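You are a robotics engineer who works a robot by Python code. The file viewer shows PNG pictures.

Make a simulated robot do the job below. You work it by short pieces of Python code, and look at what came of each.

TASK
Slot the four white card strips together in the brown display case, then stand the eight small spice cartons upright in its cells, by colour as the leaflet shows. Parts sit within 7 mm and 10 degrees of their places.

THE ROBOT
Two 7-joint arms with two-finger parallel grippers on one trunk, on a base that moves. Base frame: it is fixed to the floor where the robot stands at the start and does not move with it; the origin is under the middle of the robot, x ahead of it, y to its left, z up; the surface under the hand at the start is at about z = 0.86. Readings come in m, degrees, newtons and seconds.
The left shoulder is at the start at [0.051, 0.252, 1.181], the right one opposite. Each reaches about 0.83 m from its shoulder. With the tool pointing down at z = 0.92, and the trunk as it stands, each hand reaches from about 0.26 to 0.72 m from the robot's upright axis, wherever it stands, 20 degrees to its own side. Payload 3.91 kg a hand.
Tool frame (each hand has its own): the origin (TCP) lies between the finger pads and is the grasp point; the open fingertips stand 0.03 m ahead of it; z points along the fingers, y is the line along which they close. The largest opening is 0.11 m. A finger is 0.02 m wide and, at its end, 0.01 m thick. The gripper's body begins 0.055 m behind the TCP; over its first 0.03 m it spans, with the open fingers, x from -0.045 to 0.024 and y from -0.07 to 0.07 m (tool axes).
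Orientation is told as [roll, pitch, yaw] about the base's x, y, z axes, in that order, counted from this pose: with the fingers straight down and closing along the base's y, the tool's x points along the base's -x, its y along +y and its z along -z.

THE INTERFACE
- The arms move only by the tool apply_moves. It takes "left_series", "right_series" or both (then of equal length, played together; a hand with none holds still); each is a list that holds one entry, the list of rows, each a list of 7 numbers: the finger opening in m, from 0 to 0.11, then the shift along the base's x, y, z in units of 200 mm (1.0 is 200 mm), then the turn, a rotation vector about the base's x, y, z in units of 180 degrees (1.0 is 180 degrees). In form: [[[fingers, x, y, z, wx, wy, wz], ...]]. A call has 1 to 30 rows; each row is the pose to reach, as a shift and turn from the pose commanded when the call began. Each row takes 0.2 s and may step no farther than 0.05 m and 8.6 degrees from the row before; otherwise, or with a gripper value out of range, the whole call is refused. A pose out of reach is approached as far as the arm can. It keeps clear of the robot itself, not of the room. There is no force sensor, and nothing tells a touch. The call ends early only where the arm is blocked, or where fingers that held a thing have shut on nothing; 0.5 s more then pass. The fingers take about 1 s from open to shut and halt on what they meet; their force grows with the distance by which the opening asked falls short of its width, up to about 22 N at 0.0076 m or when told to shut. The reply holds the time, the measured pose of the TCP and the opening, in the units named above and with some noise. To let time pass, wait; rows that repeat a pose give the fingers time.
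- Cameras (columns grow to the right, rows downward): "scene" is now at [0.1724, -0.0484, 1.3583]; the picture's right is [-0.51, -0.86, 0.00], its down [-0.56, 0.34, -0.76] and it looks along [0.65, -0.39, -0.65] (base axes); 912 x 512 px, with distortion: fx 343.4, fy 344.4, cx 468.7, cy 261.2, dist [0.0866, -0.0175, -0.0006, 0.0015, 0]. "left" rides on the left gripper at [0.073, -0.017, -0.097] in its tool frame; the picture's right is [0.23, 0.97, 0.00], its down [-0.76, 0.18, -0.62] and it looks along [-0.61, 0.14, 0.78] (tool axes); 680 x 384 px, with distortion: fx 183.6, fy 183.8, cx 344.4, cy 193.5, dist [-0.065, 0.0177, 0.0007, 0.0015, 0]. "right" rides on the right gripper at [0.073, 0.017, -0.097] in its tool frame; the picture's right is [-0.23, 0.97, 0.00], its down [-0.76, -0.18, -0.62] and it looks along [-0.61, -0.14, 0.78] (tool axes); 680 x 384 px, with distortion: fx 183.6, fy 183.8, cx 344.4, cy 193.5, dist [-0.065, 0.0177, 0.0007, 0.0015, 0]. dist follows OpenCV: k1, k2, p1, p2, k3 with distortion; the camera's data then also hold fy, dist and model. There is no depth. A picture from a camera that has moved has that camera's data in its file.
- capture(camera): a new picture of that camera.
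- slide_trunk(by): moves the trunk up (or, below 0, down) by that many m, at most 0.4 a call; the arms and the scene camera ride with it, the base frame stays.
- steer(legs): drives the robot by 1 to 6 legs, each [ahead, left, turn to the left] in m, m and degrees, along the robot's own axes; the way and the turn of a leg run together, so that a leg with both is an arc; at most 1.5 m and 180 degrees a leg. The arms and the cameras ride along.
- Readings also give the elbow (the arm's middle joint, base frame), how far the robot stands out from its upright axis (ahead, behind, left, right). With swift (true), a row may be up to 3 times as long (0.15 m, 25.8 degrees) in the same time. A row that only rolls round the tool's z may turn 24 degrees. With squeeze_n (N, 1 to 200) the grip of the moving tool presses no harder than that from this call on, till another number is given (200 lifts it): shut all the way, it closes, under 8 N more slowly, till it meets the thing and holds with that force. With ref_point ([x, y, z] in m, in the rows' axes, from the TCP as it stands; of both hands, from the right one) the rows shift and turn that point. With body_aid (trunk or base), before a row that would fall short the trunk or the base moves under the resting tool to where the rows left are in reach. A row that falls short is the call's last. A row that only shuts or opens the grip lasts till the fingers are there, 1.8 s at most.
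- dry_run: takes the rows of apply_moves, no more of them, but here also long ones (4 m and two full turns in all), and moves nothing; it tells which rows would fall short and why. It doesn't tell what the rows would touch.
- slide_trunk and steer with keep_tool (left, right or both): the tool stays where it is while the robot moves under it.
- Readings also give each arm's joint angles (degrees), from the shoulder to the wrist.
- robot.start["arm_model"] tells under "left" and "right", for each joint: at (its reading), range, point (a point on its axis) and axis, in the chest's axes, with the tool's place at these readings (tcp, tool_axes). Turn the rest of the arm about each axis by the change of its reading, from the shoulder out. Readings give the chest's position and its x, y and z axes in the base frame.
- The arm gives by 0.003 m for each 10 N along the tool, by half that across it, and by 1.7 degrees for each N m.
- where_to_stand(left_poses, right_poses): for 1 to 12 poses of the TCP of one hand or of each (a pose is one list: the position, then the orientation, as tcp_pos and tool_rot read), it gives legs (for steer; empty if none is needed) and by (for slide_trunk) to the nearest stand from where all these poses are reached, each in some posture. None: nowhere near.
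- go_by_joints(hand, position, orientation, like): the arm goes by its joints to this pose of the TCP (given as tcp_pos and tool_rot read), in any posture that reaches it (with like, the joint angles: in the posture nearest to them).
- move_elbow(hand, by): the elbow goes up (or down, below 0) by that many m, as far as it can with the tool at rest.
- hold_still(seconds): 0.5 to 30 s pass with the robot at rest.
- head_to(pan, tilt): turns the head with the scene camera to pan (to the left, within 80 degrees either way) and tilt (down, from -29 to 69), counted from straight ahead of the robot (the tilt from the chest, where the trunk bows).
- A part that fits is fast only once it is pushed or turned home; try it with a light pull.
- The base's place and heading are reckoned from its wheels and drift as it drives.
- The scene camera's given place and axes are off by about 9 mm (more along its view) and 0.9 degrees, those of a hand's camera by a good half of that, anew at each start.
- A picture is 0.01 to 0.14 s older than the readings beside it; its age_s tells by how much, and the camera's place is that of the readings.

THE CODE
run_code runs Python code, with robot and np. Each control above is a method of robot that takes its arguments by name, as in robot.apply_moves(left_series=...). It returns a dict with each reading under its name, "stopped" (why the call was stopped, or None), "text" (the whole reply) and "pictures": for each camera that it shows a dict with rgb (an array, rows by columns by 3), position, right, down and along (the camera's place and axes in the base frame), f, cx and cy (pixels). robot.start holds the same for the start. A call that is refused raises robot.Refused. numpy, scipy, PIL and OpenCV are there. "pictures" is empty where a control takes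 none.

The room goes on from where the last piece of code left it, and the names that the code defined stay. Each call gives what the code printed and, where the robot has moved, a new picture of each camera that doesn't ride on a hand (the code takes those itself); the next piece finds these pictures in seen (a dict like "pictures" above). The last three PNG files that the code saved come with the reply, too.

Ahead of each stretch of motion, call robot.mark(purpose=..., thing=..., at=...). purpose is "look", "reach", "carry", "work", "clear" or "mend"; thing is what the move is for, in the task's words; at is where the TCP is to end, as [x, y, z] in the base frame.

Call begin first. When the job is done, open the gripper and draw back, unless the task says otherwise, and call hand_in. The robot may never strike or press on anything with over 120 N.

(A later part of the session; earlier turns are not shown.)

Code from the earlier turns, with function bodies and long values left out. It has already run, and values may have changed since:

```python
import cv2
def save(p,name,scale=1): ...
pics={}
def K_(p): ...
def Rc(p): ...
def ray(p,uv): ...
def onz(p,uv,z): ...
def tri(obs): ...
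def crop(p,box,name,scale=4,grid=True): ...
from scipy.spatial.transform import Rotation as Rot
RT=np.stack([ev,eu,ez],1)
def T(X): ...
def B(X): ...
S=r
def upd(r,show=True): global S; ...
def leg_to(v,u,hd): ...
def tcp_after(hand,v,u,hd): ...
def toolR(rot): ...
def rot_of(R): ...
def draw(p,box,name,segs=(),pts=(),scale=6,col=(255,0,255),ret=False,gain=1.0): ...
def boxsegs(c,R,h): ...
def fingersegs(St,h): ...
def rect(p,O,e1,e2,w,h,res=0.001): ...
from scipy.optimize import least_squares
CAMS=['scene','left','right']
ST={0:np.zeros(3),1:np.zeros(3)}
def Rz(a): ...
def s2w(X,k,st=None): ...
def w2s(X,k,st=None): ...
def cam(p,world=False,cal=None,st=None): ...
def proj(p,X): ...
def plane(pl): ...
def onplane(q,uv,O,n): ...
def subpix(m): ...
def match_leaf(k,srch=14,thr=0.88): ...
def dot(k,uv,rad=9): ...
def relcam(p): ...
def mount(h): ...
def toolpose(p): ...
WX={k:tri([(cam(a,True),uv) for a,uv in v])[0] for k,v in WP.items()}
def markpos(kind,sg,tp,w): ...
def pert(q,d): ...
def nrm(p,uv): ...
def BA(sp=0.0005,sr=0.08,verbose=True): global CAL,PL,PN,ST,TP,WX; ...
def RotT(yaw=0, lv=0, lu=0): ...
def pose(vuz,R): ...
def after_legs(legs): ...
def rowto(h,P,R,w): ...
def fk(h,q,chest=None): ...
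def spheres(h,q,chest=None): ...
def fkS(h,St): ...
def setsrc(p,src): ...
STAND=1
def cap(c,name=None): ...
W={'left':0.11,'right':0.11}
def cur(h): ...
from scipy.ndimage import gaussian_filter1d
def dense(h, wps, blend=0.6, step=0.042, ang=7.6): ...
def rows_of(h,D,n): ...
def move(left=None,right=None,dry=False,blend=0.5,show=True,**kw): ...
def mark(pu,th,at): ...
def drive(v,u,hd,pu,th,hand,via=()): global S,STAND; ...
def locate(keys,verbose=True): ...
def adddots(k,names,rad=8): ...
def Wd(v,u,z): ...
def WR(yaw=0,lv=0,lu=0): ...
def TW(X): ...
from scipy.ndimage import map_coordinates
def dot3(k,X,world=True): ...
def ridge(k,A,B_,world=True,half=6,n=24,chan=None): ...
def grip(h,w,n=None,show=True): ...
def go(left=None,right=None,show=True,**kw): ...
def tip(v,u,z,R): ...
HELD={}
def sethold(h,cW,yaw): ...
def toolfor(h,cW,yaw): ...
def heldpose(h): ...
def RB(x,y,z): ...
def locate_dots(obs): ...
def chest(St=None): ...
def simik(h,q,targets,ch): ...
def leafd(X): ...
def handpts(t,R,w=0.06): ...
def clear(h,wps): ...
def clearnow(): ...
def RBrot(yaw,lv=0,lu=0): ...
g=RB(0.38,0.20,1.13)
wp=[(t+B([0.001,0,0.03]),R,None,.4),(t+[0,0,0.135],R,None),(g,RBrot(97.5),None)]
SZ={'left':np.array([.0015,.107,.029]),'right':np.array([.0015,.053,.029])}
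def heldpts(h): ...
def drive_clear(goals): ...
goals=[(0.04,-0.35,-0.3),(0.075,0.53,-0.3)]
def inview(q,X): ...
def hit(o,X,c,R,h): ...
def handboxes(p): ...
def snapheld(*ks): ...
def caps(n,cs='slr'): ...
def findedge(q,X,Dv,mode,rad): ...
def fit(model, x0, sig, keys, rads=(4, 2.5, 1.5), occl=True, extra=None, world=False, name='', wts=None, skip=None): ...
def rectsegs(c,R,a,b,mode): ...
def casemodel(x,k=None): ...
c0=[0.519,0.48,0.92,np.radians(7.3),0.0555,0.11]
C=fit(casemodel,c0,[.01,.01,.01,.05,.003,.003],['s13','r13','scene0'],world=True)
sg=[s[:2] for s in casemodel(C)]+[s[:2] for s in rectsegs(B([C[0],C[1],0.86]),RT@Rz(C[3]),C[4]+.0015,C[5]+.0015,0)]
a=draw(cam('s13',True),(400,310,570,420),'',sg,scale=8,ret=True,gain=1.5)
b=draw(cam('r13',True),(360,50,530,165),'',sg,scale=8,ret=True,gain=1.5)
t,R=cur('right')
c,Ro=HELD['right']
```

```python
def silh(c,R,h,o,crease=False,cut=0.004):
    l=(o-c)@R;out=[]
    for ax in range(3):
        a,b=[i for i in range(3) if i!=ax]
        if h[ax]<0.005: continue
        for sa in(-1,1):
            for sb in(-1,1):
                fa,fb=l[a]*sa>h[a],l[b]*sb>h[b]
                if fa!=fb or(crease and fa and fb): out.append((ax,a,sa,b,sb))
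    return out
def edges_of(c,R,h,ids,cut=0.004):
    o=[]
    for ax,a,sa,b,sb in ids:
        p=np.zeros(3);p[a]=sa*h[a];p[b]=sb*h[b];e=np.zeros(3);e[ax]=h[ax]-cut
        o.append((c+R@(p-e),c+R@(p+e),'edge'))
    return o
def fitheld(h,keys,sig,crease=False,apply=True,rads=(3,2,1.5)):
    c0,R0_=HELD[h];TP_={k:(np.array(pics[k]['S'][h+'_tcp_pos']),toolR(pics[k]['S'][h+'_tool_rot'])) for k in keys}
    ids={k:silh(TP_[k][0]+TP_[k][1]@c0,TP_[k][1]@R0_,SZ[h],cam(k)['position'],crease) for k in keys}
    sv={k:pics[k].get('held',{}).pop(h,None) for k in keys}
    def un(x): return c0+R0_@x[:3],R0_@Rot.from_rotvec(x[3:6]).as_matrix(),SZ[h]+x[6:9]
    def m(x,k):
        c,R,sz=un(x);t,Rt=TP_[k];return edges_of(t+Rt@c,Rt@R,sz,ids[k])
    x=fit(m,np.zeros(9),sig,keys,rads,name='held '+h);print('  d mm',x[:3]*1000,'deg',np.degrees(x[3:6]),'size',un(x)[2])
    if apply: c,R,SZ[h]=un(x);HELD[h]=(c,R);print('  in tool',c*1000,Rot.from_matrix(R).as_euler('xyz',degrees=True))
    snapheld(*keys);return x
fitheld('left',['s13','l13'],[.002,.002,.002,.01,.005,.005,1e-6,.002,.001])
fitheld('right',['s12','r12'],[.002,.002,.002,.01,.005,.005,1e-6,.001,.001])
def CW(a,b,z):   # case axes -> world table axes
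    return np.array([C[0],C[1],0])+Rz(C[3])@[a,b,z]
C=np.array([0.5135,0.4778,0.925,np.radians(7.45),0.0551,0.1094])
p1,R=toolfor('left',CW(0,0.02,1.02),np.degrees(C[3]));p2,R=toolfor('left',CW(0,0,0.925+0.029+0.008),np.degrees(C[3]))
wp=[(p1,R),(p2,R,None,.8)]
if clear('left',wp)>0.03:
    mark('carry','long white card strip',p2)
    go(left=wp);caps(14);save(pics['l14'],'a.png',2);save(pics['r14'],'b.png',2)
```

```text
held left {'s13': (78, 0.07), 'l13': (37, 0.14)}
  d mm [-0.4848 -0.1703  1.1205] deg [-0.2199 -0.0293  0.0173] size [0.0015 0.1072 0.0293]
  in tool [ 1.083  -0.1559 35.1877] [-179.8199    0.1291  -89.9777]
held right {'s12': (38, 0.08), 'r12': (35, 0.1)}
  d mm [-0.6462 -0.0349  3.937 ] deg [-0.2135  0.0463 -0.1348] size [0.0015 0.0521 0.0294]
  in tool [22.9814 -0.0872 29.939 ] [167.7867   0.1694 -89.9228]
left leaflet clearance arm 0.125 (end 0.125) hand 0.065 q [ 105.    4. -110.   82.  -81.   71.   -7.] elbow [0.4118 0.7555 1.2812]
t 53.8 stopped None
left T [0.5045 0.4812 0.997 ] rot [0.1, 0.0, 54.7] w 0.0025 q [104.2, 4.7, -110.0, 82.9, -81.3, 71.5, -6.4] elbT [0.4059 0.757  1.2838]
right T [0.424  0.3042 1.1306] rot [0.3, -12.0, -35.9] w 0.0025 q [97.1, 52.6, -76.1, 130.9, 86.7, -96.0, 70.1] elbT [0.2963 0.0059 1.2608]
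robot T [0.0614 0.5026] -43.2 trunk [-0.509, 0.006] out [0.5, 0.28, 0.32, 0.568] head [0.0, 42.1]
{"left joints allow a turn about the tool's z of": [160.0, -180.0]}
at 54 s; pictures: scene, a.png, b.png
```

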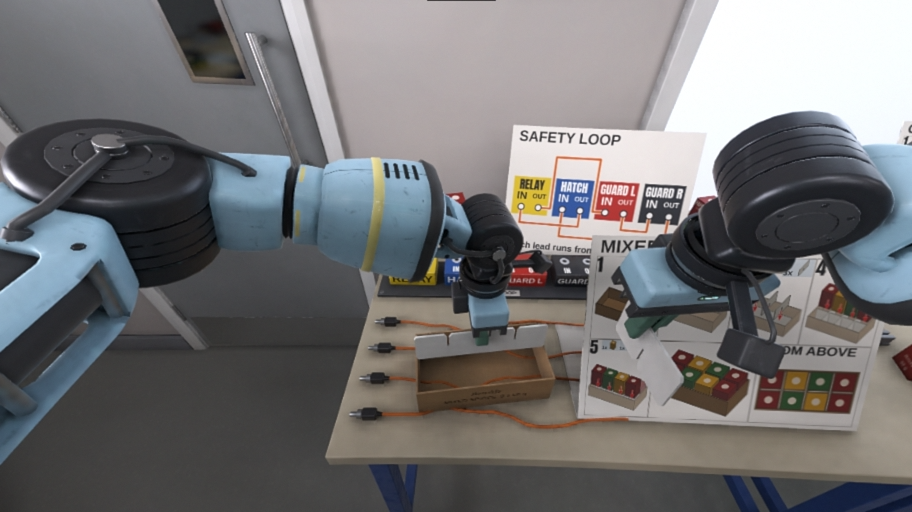

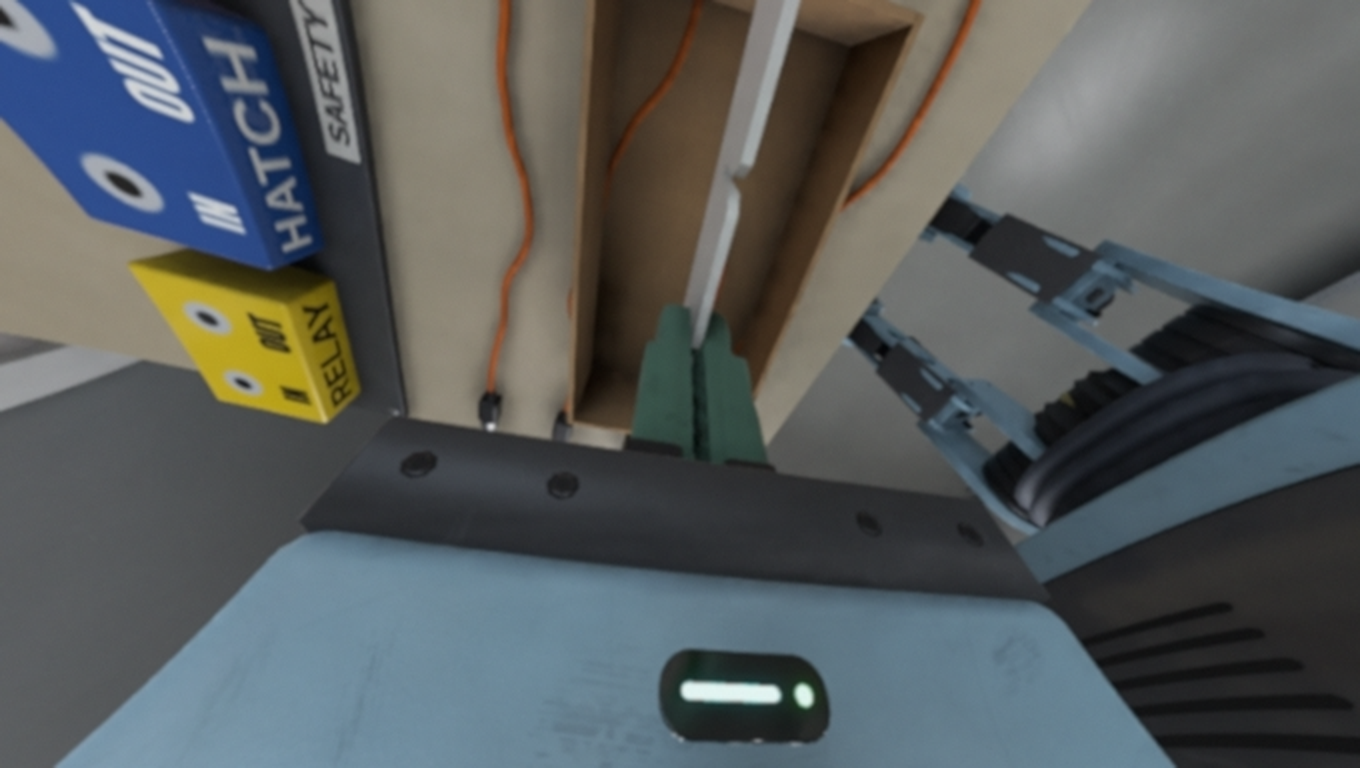

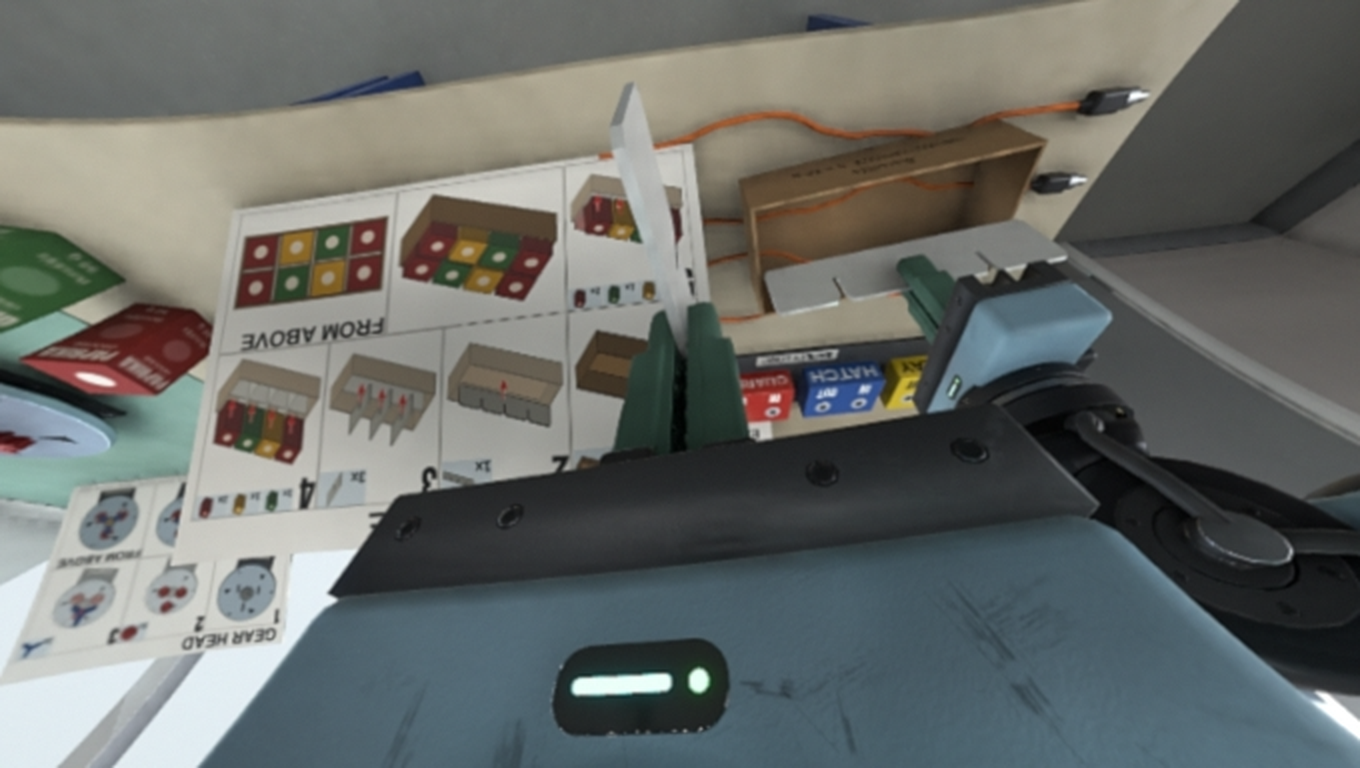

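```python
def fitcase(keys,free=False,z=False,rads=(4,2.5,1.5),extra=None):
    return fit(casemodel,C,[.01,.01,.01 if z else 1e-6,.05,.003 if free else 1e-6,.003 if free else 1e-6],keys,rads,world=True,name='case',extra=extra)
def incase(X,x=None):
    x=C if x is None else x;return (np.array(X)-[x[0],x[1],0])@Rz(x[3])
def fitbox(keys,c,eul,sz,sig,crease=False,rads=(3,2,1.5),extra=None,drop=None):
    R0_=RT@Rot.from_euler('xyz',eul,degrees=True).as_matrix();c0=B(c)
    ids={k:silh(c0,R0_,sz,cam(k,True)['position'],crease) for k in keys}
    sv={k:dict(pics[k].get('held',{})) for k in keys}
    for k in keys: pics[k].get('held',{}).pop(drop,None)
    un=lambda x:(c0+R0_@x[:3],R0_@Rot.from_rotvec(x[3:6]).as_matrix(),sz+x[6:9])
    x=fit(lambda x,k:edges_of(*un(x),ids[k]),np.zeros(9),sig,keys,rads,world=True,name='box',extra=extra)
    for k in keys: pics[k]['held']=sv[k]
    c,R,s_=un(x);return T(c),Rot.from_matrix(RT.T@R).as_euler('xyz',degrees=True),s_
hp,he=heldpose('left');print('by readings',incase(hp)*1000,he)
for k in ['l14','s14','r14']:
    x=fitcase([k],True);print('  ',x,np.degrees(x[3]),'strip',incase(hp,x)*1000)
    if k!='l14':
        c,e,s_=fitbox([k],hp,he,SZ['left'],[.003,.003,1e-6,1e-6,1e-6,.02,1e-6,.002,.001],drop='left');print('   seen strip',incase(c,x)*1000,e,s_)
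x=fitcase(['l14'],False,True);print(x)
t,R=cur('left');c,Ro=HELD['left'];sg=[(s2w(a,STAND),s2w(b,STAND)) for a,b in boxsegs(t+R@c,R@Ro,SZ['left'])]
draw(cam('l14',True),(270,0,480,230),'a.png',[s[:2] for s in casemodel(C)],scale=6,gain=1.5)
draw(cam('s14',True),(400,310,570,420),'b.png',[],scale=9,gain=1.3)
```

```text
by readings [ -0.9657   1.8115 961.8121] [ 0.1801 -0.0291  7.5668]
case {'l14': (67, 0.13)}
   [0.5128 0.4776 0.925  0.1271 0.0539 0.1094] 7.282329916605676 strip [ -0.2929   1.9161 961.8121]
case {'s14': (79, 0.05)}
   [0.5141 0.4786 0.925  0.1293 0.0561 0.1096] 7.410082242260349 strip [ -1.6821   1.051  961.8121]
box {'s14': (76, 0.07)}
   seen strip [ -0.5239   0.8525 961.812 ] [ 0.18   -0.0294  7.6389] [0.0015 0.1074 0.0294]
case {'r14': (77, 0.07)}
   [0.5146 0.4769 0.925  0.1299 0.0558 0.1096] 7.441018106551696 strip [ -1.9723   2.8601 961.8121]
box {'r14': (74, 0.05)}
   seen strip [ -2.5132  -0.3777 961.8016] [ 0.18   -0.0294  7.645 ] [0.0015 0.1064 0.0268]
case {'l14': (68, 0.14)}
[0.5125 0.4776 0.9212 0.1269 0.0551 0.1094]
at 54 s; pictures: a.png, b.png
```

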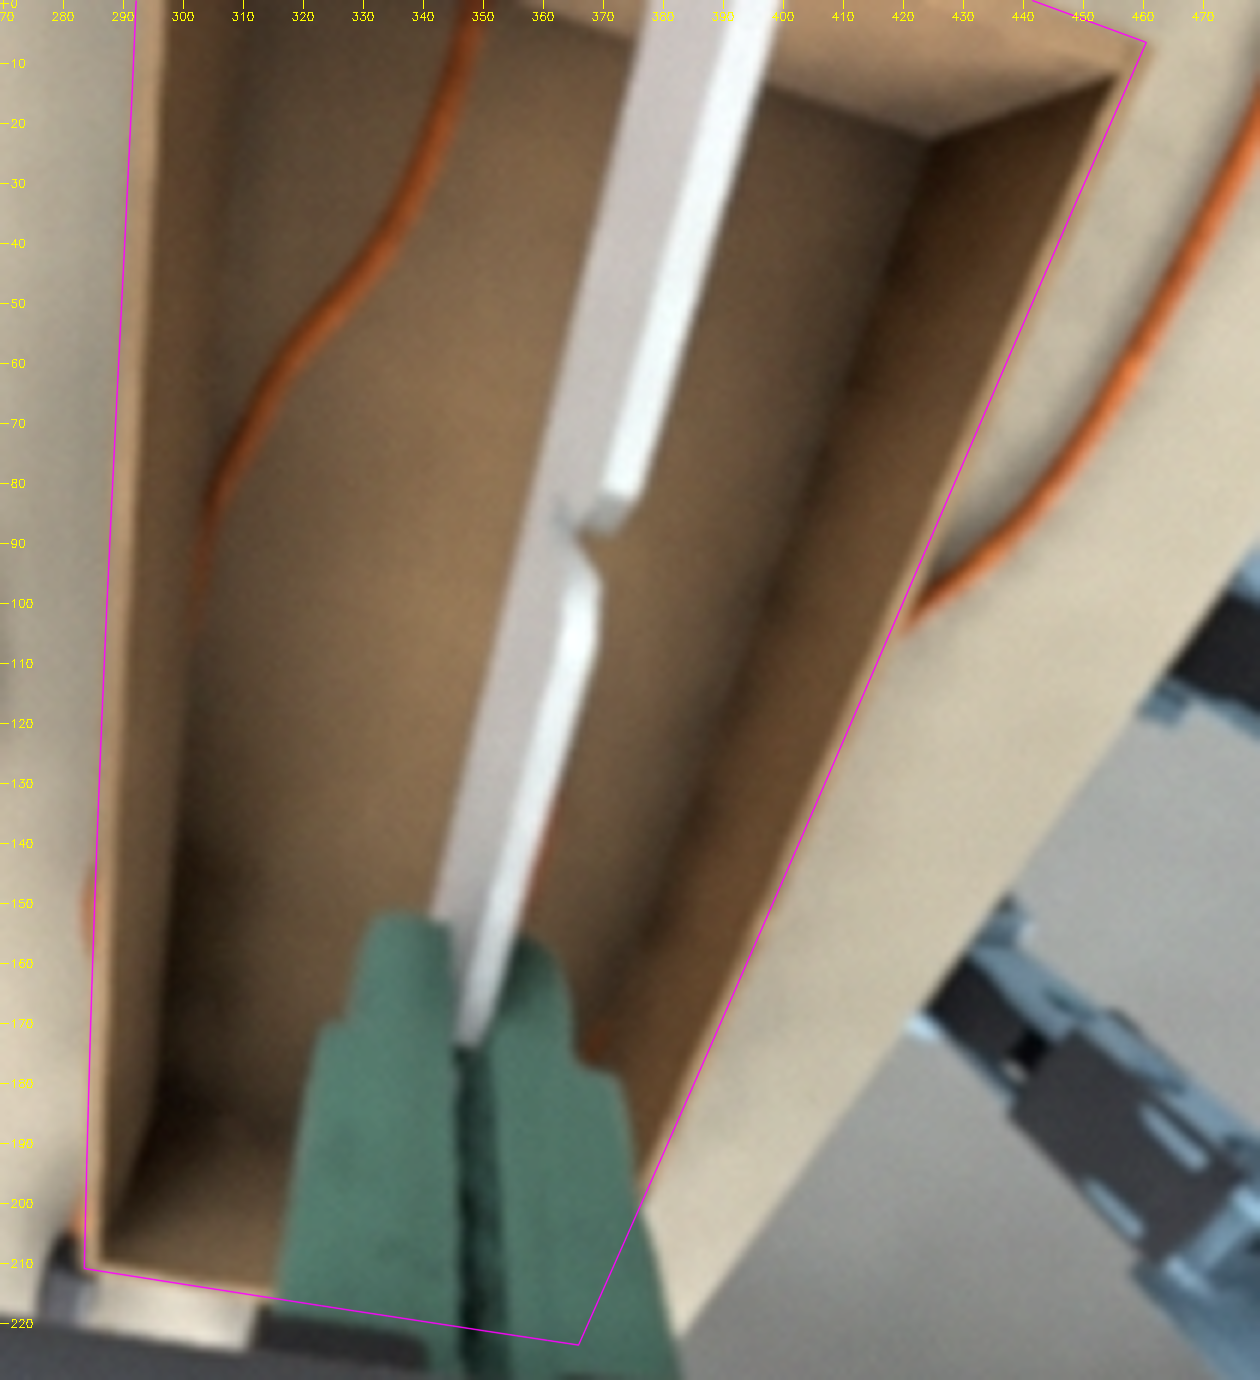

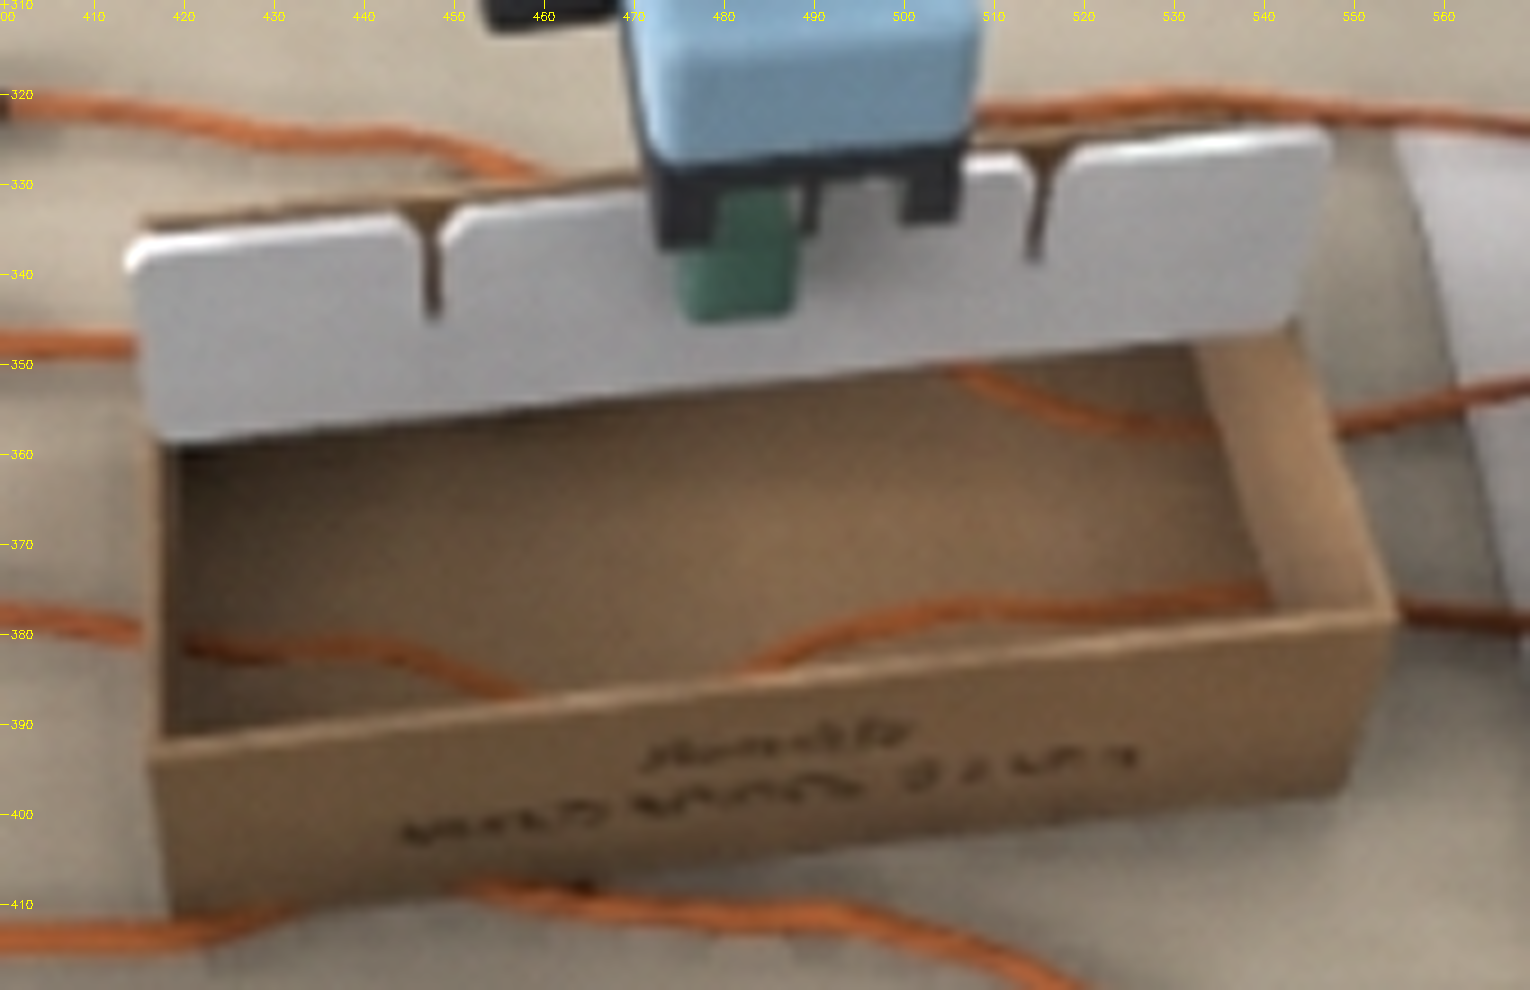

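```python
def rim2(x,k=None):
    c=B(x[:3]);R=RT@Rz(x[3]);return rectsegs(c,R,x[4]-x[6],x[5]-x[6],'edge')+rectsegs(c,R,x[4]+x[6],x[5]+x[6],'edge')
x=fit(rim2,[0.5128,0.4776,0.925,0.128,0.055,0.1094,0.0015],[.01,.01,1e-6,.05,.003,.003,.001],['l14'],(1.6,1.2,1.2),world=True);print(x,np.degrees(x[3]),incase(hp,x)*1000)
q=cam('l14',True);n=RT@Rz(x[3])[:,0]
print('front wall pts',incase(T(onplane(q,[(424.5,22.5),(456,11)],B(x[:3])-n*(x[4]-x[6]),n)),x))
def cvec(a,b,z): return Rz(-ST[STAND][2])@RT@Rz(C[3])@np.array([a,b,z])
def crot(R,rx=0,ry=0,rz=0): return Rot.from_rotvec(cvec(*np.radians([rx,ry,rz]))).as_matrix()@R
t,R=cur('left');R=crot(R,-0.15,0,-0.2);d=cvec(0.0004,-0.0011,0)
g=t+d+[0,0,0.8925-hp[2]]
mark('carry','long white card strip',g)
go(left=[(t+d+[0,0,-0.004],R,None,.12),(t+d+[0,0,-0.016],R,None,.15),(g+[0,0,0.006],R,None,.35),(g,R,None,.1)])
caps(15)
hp,he=heldpose('left');print('by readings',incase(hp)*1000,he,'err',T(cur('left')[0]-g)*1000)
x=fitcase(['s15']);print(x)
c,e,s_=fitbox(['s15'],hp,he,SZ['left'],[.003,.003,1e-6,1e-6,1e-6,.02,1e-6,1e-6,1e-6],drop='left');print('   seen strip',incase(c,x)*1000,e,s_)
fitheld('left',['l15'],[1e-6,1e-6,.003,1e-6,1e-6,1e-6,1e-6,1e-6,1e-6],apply=False)
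draw(cam('l15',True),(240,0,560,230),'a.png',[s[:2] for s in casemodel(C)],scale=5,gain=1.3)
draw(cam('s15',True),(400,310,570,420),'b.png',[],scale=9,gain=1.3)
```

```text
{'l14': (100, 0.1)}
[0.5128 0.4776 0.925  0.1299 0.0543 0.1094 0.0015] 7.441198148871849 [ -0.2587   1.9184 961.8121]
front wall pts [[-0.0528 -0.1067  0.865 ]
 [-0.0528 -0.1068  0.9247]]
t 56.1 stopped None
left T [0.5062 0.4793 0.9282] rot [0.1, 0.3, 54.4] w 0.0025 q [97.2, 2.6, -113.4, 78.2, -85.9, 66.5, -7.5] elbT [0.4003 0.7456 1.2385]
right T [0.4239 0.3043 1.1305] rot [0.3, -12.0, -35.9] w 0.0025 q [97.1, 52.6, -76.1, 130.9, 86.7, -96.0, 70.1] elbT [0.2963 0.0059 1.2608]
robot T [0.0614 0.5026] -43.2 trunk [-0.509, 0.006] out [0.501, 0.28, 0.319, 0.568] head [0.0, 42.1]
{"left joints allow a turn about the tool's z of": [160.0, -180.0]}
by readings [  0.3962  -0.468  893.0182] [-0.1199 -0.0293  7.2669] err [ 1.0966 -0.8511  0.5121]
case {'s15': (90, 0.06)}
[0.5132 0.4779 0.925  0.1294 0.0551 0.1094]
box {'s15': (74, 0.11)}
   seen strip [  1.5736   1.9558 893.0132] [-0.1199 -0.0293  7.2553] [0.0015 0.1072 0.0293]
held left {'l15': (37, 0.1)}
  d mm [0.     0.     0.7533] deg [-0. -0.  0.] size [0.0015 0.1072 0.0293]
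at 56 s; pictures: scene, a.png, b.png
```

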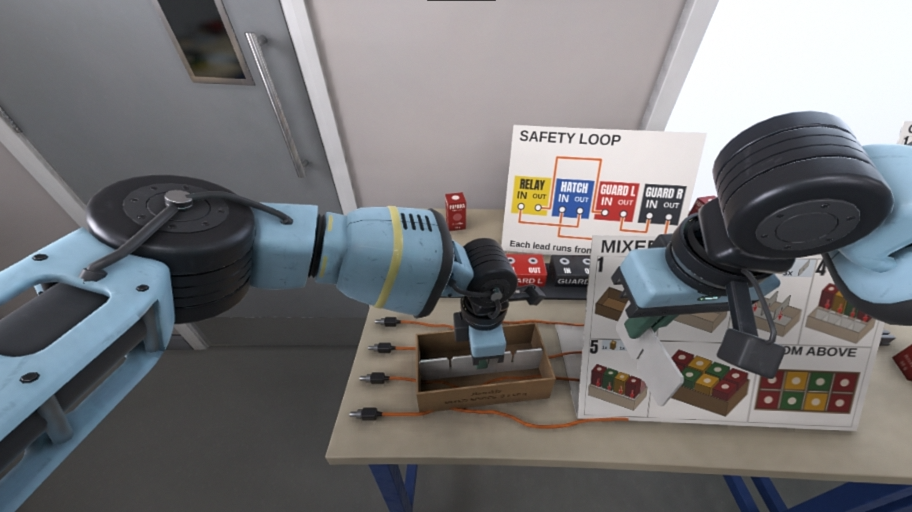

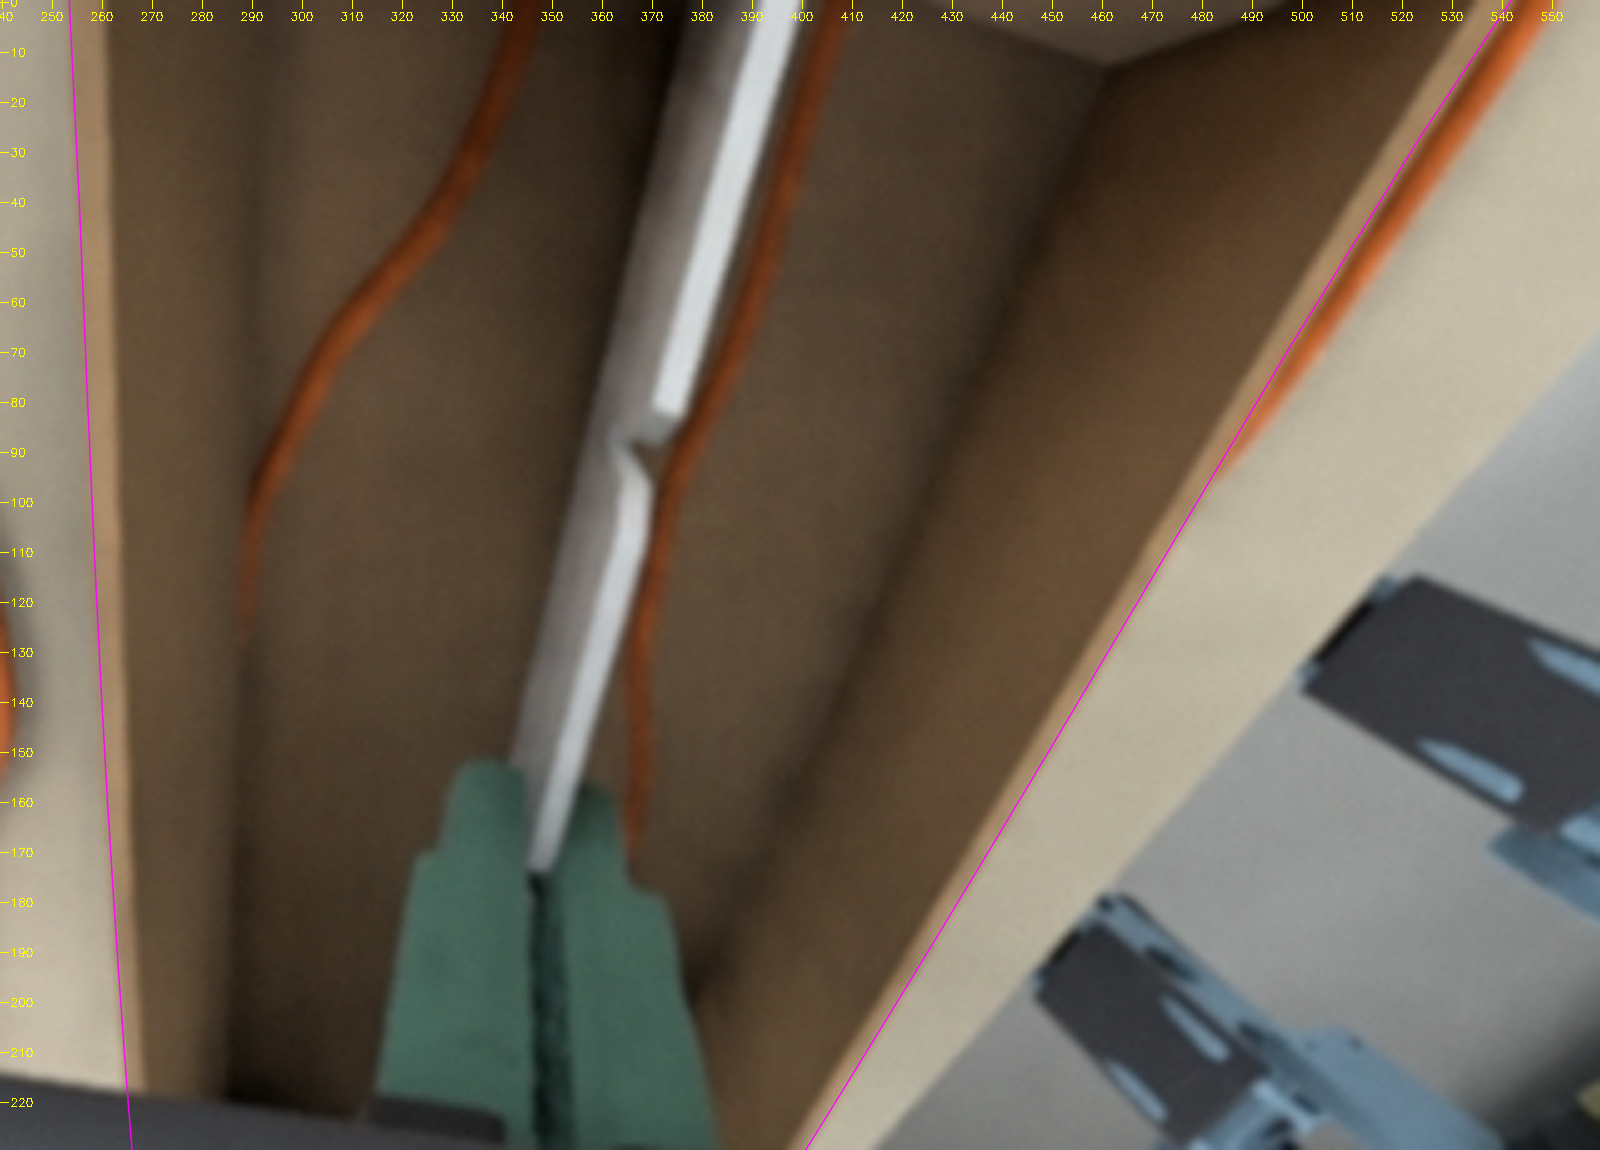

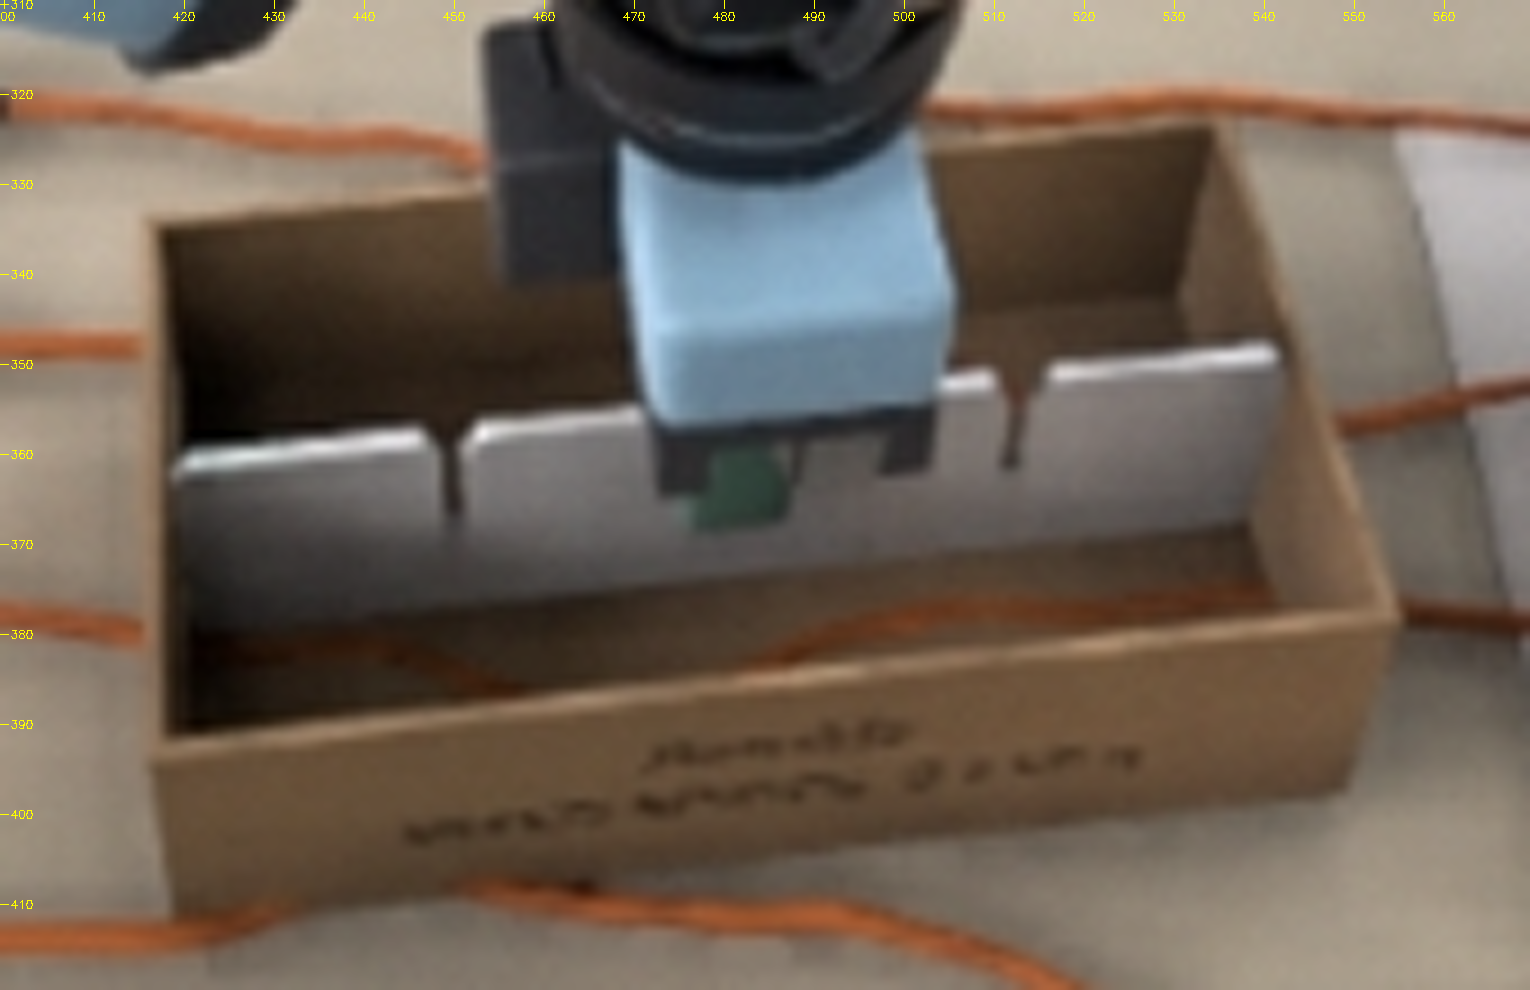

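```python
x=fit(rim2,[0.5128,0.4776,0.925,0.13,0.0543,0.1094,0.0015],[.01,1e-6,1e-6,.05,.003,1e-6,.001],['l15'],(2.2,1.5,1.2),world=True);print(x,np.degrees(x[3]),incase(hp,x)*1000)
x2=fit(rim2,x,[.01,.01,.01,.05,.003,.003,.001],['l15','l14'],(1.5,1.2),world=True);print(x2)
X,e=tri([(cam('l14',True),(424.5,22.5)),(cam('l15',True),(461,12.7))]);print(incase(T(X),x2),e)
q=cam('l15',True);n=RT@Rz(x2[3])[:,0];print(incase(T(onplane(q,[(461,12.7)],B(x2[:3])-n*(x2[4]-x2[6]),n)),x2))
def shift(a,b,box):
    x0,y0,x1,y1=box;A=pics[a]['rgb'][y0:y1,x0:x1,2].astype(np.float32);Bm=pics[b]['rgb'][y0-4:y1+4,x0-4:x1+4,2].astype(np.float32)
    m=cv2.resize(cv2.matchTemplate(Bm,A,cv2.TM_CCOEFF_NORMED),None,fx=10,fy=10,interpolation=cv2.INTER_CUBIC);_,v,_,l=cv2.minMaxLoc(m);return (np.array(l)+.5)/10-.5-4,v
print(shift('l14','l15',(368,70,382,92)))
```

```text
{'l15': (99, 0.09)}
[0.5136 0.4776 0.925  0.1279 0.0539 0.1094 0.0014] 7.327324558300072 [  0.3381  -0.2579 893.0182]
 {'l15': (97, 0.14), 'l14': (101, 0.56)}
[0.5121 0.4846 0.9223 0.129  0.0554 0.109  0.0015]
[-0.0538 -0.1146  0.8617] [0.00028072599213045164, 0.0002807259921304647]
[[-0.0539 -0.115   0.8611]]
(array([0.35, 0.35]), 0.9894599914550781)
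at 56 s; pictures: none, as the robot has not moved
```

```python
t,R=cur('left');g=t+cvec(-0.0002,0,-0.003)
mark('carry','long white card strip',g)
go(left=[(g,R,None,.08)]);caps(16)
hp,he=heldpose('left');print('by readings',incase(hp)*1000,he,'err',T(cur('left')[0]-g)*1000)
for k in ['l15','l16']:
    x=fit(rim2,[0.5132,0.4776,0.9225,0.128,0.0552,0.1094,0.0015],[.01,1e-6,.01,.05,1e-6,1e-6,1e-6],[k],(2.2,1.5,1.2),world=True);print(x,np.degrees(x[3]),incase(hp,x)*1000)
print(shift('l15','l16',(368,70,382,92)))
```

```text
t 56.8 stopped None
left T [0.5061 0.4792 0.9279] rot [0.0, 0.2, 54.4] w 0.0025 q [97.1, 2.5, -113.5, 78.0, -85.9, 66.6, -7.6] elbT [0.4034 0.7456 1.237 ]
right T [0.4231 0.3033 1.1314] rot [0.3, -12.0, -35.9] w 0.0025 q [97.1, 52.6, -76.1, 130.9, 86.7, -96.0, 70.1] elbT [0.2963 0.0059 1.2608]
robot T [0.0614 0.5026] -43.2 trunk [-0.509, 0.006] out [0.501, 0.28, 0.319, 0.568] head [0.0, 42.1]
{"left joints allow a turn about the tool's z of": [160.0, -180.0]}
!! off left [ 0.0002 -0.0001  0.0027]
by readings [  0.4343  -0.5462 892.7163] [-0.0199 -0.1292  7.2672] err [ 0.1941 -0.1137  2.7   ]
 {'l15': (101, 0.1)}
[0.5132 0.4776 0.9227 0.1279 0.0552 0.1094 0.0015] 7.3298037860247405 [  0.7675  -0.3864 892.7163]
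 {'l16': (101, 0.1)}
[0.5131 0.4776 0.9226 0.1274 0.0552 0.1094 0.0015] 7.299319728228848 [  0.8293  -0.3939 892.7163]
(array([-0.35,  0.45]), 1.0023159980773926)
at 57 s; pictures: scene
```

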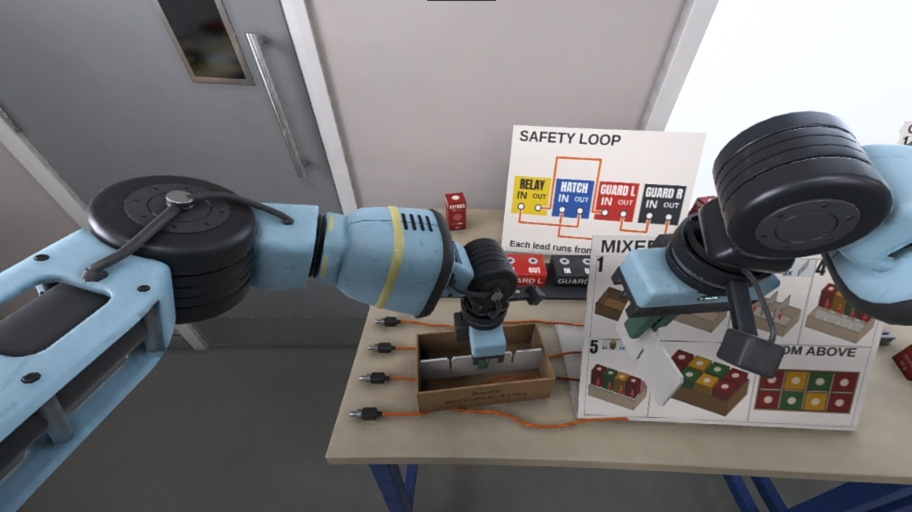

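```python
mark('clear','long white card strip',cur('left')[0])
dz=0.0026/0.2
r=robot.apply_moves(left_series=[[[0,0,0,dz*.7,0,0,0],[0,0,0,dz,0,0,0],[0.014,0,0,dz,0,0,0]]]);W['left']=0.014;upd(r)
caps(17)
def longtop(k,z=0.921,spans=((-0.1,-0.065),(-0.042,-0.014)),half=4):
    q=cam(k,True);out=[]
    for a,b in spans:
        o=ridge(k,B(CW(0,a,z)),B(CW(0,b,z)),half=half,n=3);out+=list(incase(T(onz(q,(o[:,:2]+o[:,2:4])/2,z)))[:,0]*1000)
    return np.round(out,1)
print(longtop('l16',spans=((-0.08,-0.065),(-0.042,-0.014))),longtop('l17',spans=((-0.08,-0.065),(-0.042,-0.014))))
draw(cam('l17',True),(240,0,560,230),'a.png',[],scale=5,gain=1.3)
```

```text
t 57.7 stopped None
left T [0.5063 0.4792 0.9281] rot [0.0, 0.2, 54.4] w 0.0134 q [97.1, 2.5, -113.4, 78.1, -85.9, 66.6, -7.5] elbT [0.4034 0.7456 1.237 ]
right T [0.4233 0.3032 1.1314] rot [0.3, -12.0, -35.9] w 0.0025 q [97.1, 52.6, -76.1, 130.9, 86.7, -96.0, 70.1] elbT [0.2963 0.0059 1.2608]
robot T [0.0614 0.5026] -43.2 trunk [-0.509, 0.006] out [0.501, 0.28, 0.319, 0.568] head [0.0, 42.1]
[-0.  -0.  -0.   0.1  0.2  0.2] [-0.1 -0.1 -0.1 -0.   0.1  0.1]
at 58 s; pictures: scene, a.png
```

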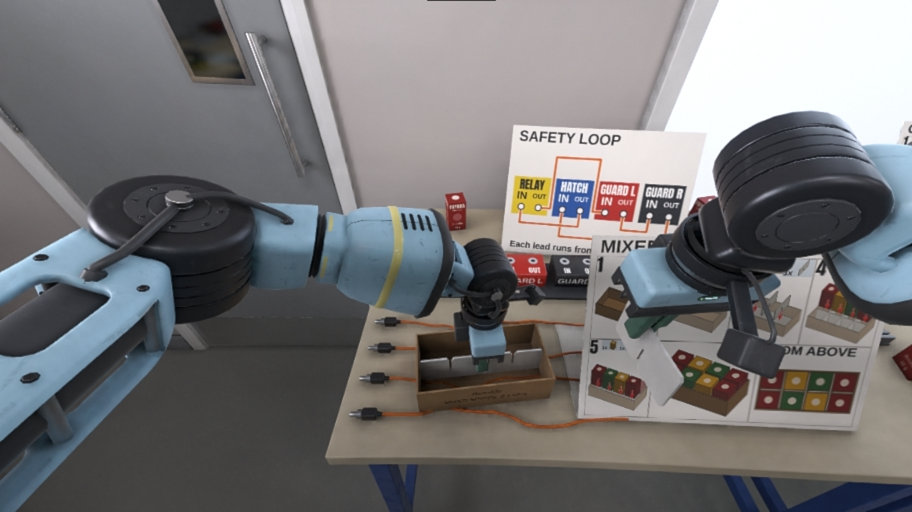

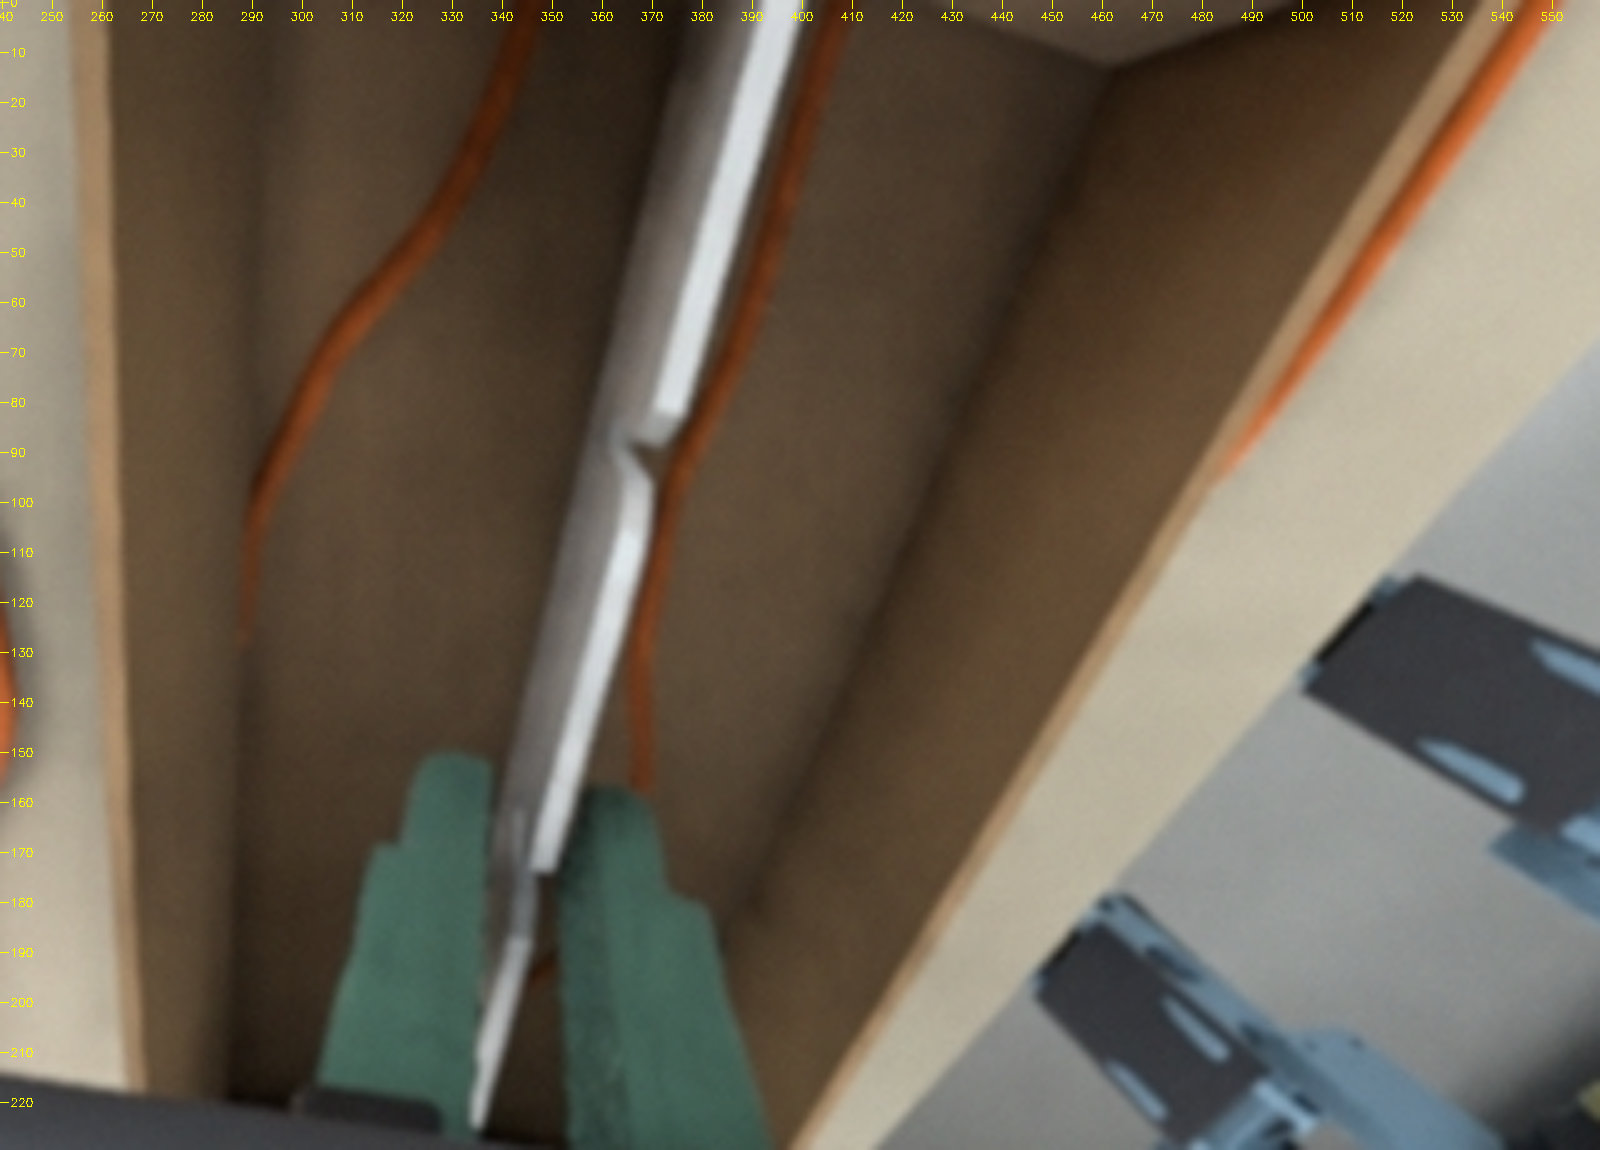

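```python
caps(18,'l');lt=longtop('l18',spans=((-0.08,-0.065),(-0.042,-0.014)));print(lt)
assert np.abs(lt).max()<0.6
HELD.pop('left');SZL=SZ['left'].copy()
_hp=handpts
def clear(h,wps):
    Rl=cur(h)[1];tg=[]
    for w in wps: Rl=Rl if w[1] is None else w[1];tg.append((np.array(w[0]),Rl))
    qs=simik(h,S[h+'_joint angles'],tg,chest());da=[];dh=[]
    for q in qs:
        t,R=fk(h,q)[:2];pts=handpts(t,R)
        if h in HELD: c,Ro=HELD[h];pts+=[(t+R@(c+Ro@(SZ[h]*[i,j,k])),0) for i in(-1,1) for j in(-1,1) for k in(-1,1)]
        da.append(min(leafd(TW(c))-r for c,r in spheres(h,q)));dh.append(min(leafd(TW(c))-r for c,r in pts))
    print(h,'leaflet clearance arm %.3f (end %.3f) hand %.3f (end %.3f)'%(min(da),da[-1],min(dh),dh[-1]),'q',qs[-1].round(0),'elbow',TW(fk(h,qs[-1])[2][3]))
    return min(min(da),min(dh))
t,R=cur('left');gl=RB(0.38,0.22,1.13)
mark('clear','long white card strip',t+[0,0,0.045])
go(left=[(t+[0,0,0.045],R,0.022,.6)],show=False)
cy=np.degrees(C[3])-90
p1,R1=toolfor('right',CW(-0.015,-0.01,1.03),cy);p2,_=toolfor('right',CW(0,0,0.925+0.029+0.008),cy)
wr=[(p1,R1),(p2,R1,None,.6)];wl=[(t+B([-0.02,0.10,0.12]),R,0.022,1.1),(gl,RBrot(100),0.022,.8)]
if min(clear('right',wr),clear('left',wl))>0.03:
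    mark('carry','short white card strip',p2)
    go(left=wl,right=wr);caps(19)
    save(pics['r19'],'a.png',2);draw(cam('s19',True),(400,290,570,420),'b.png',[],scale=9,gain=1.3)
```

```text
[-0.1 -0.1 -0.1 -0.   0.1  0.1]
{"left joints allow a turn about the tool's z of": [160.0, -180.0]}
right leaflet clearance arm 0.084 (end 0.084) hand 0.055 (end 0.101) q [ 87.  18. -89.  96.  68. -85.  71.] elbow [0.3969 0.1799 1.1929]
left leaflet clearance arm 0.134 (end 0.407) hand 0.076 (end 0.339) q [ 125.   49. -110.  119.  -75.   83.  -14.] elbow [0.2996 0.9912 1.3519]
t 61.3 stopped None
left T [0.4416 0.725  1.129 ] rot [0.1, 0.2, 56.8] w 0.0219 q [124.2, 49.3, -109.0, 118.8, -74.9, 82.9, -14.1] elbT [0.2873 0.993  1.349 ]
right T [0.5215 0.481  0.9967] rot [0.2, -12.0, -35.5] w 0.0025 q [86.9, 18.0, -88.2, 96.5, 67.5, -85.4, 71.1] elbT [0.3923 0.181  1.1918]
robot T [0.0614 0.5024] -43.2 trunk [-0.509, 0.006] out [0.491, 0.28, 0.557, 0.384] head [0.0, 42.1]
{"left joints allow a turn about the tool's z of": [160.0, -200.0], "right joints allow a turn about the tool's z of": [120.0, -250.0]}
at 61 s; pictures: scene, a.png, b.png
```

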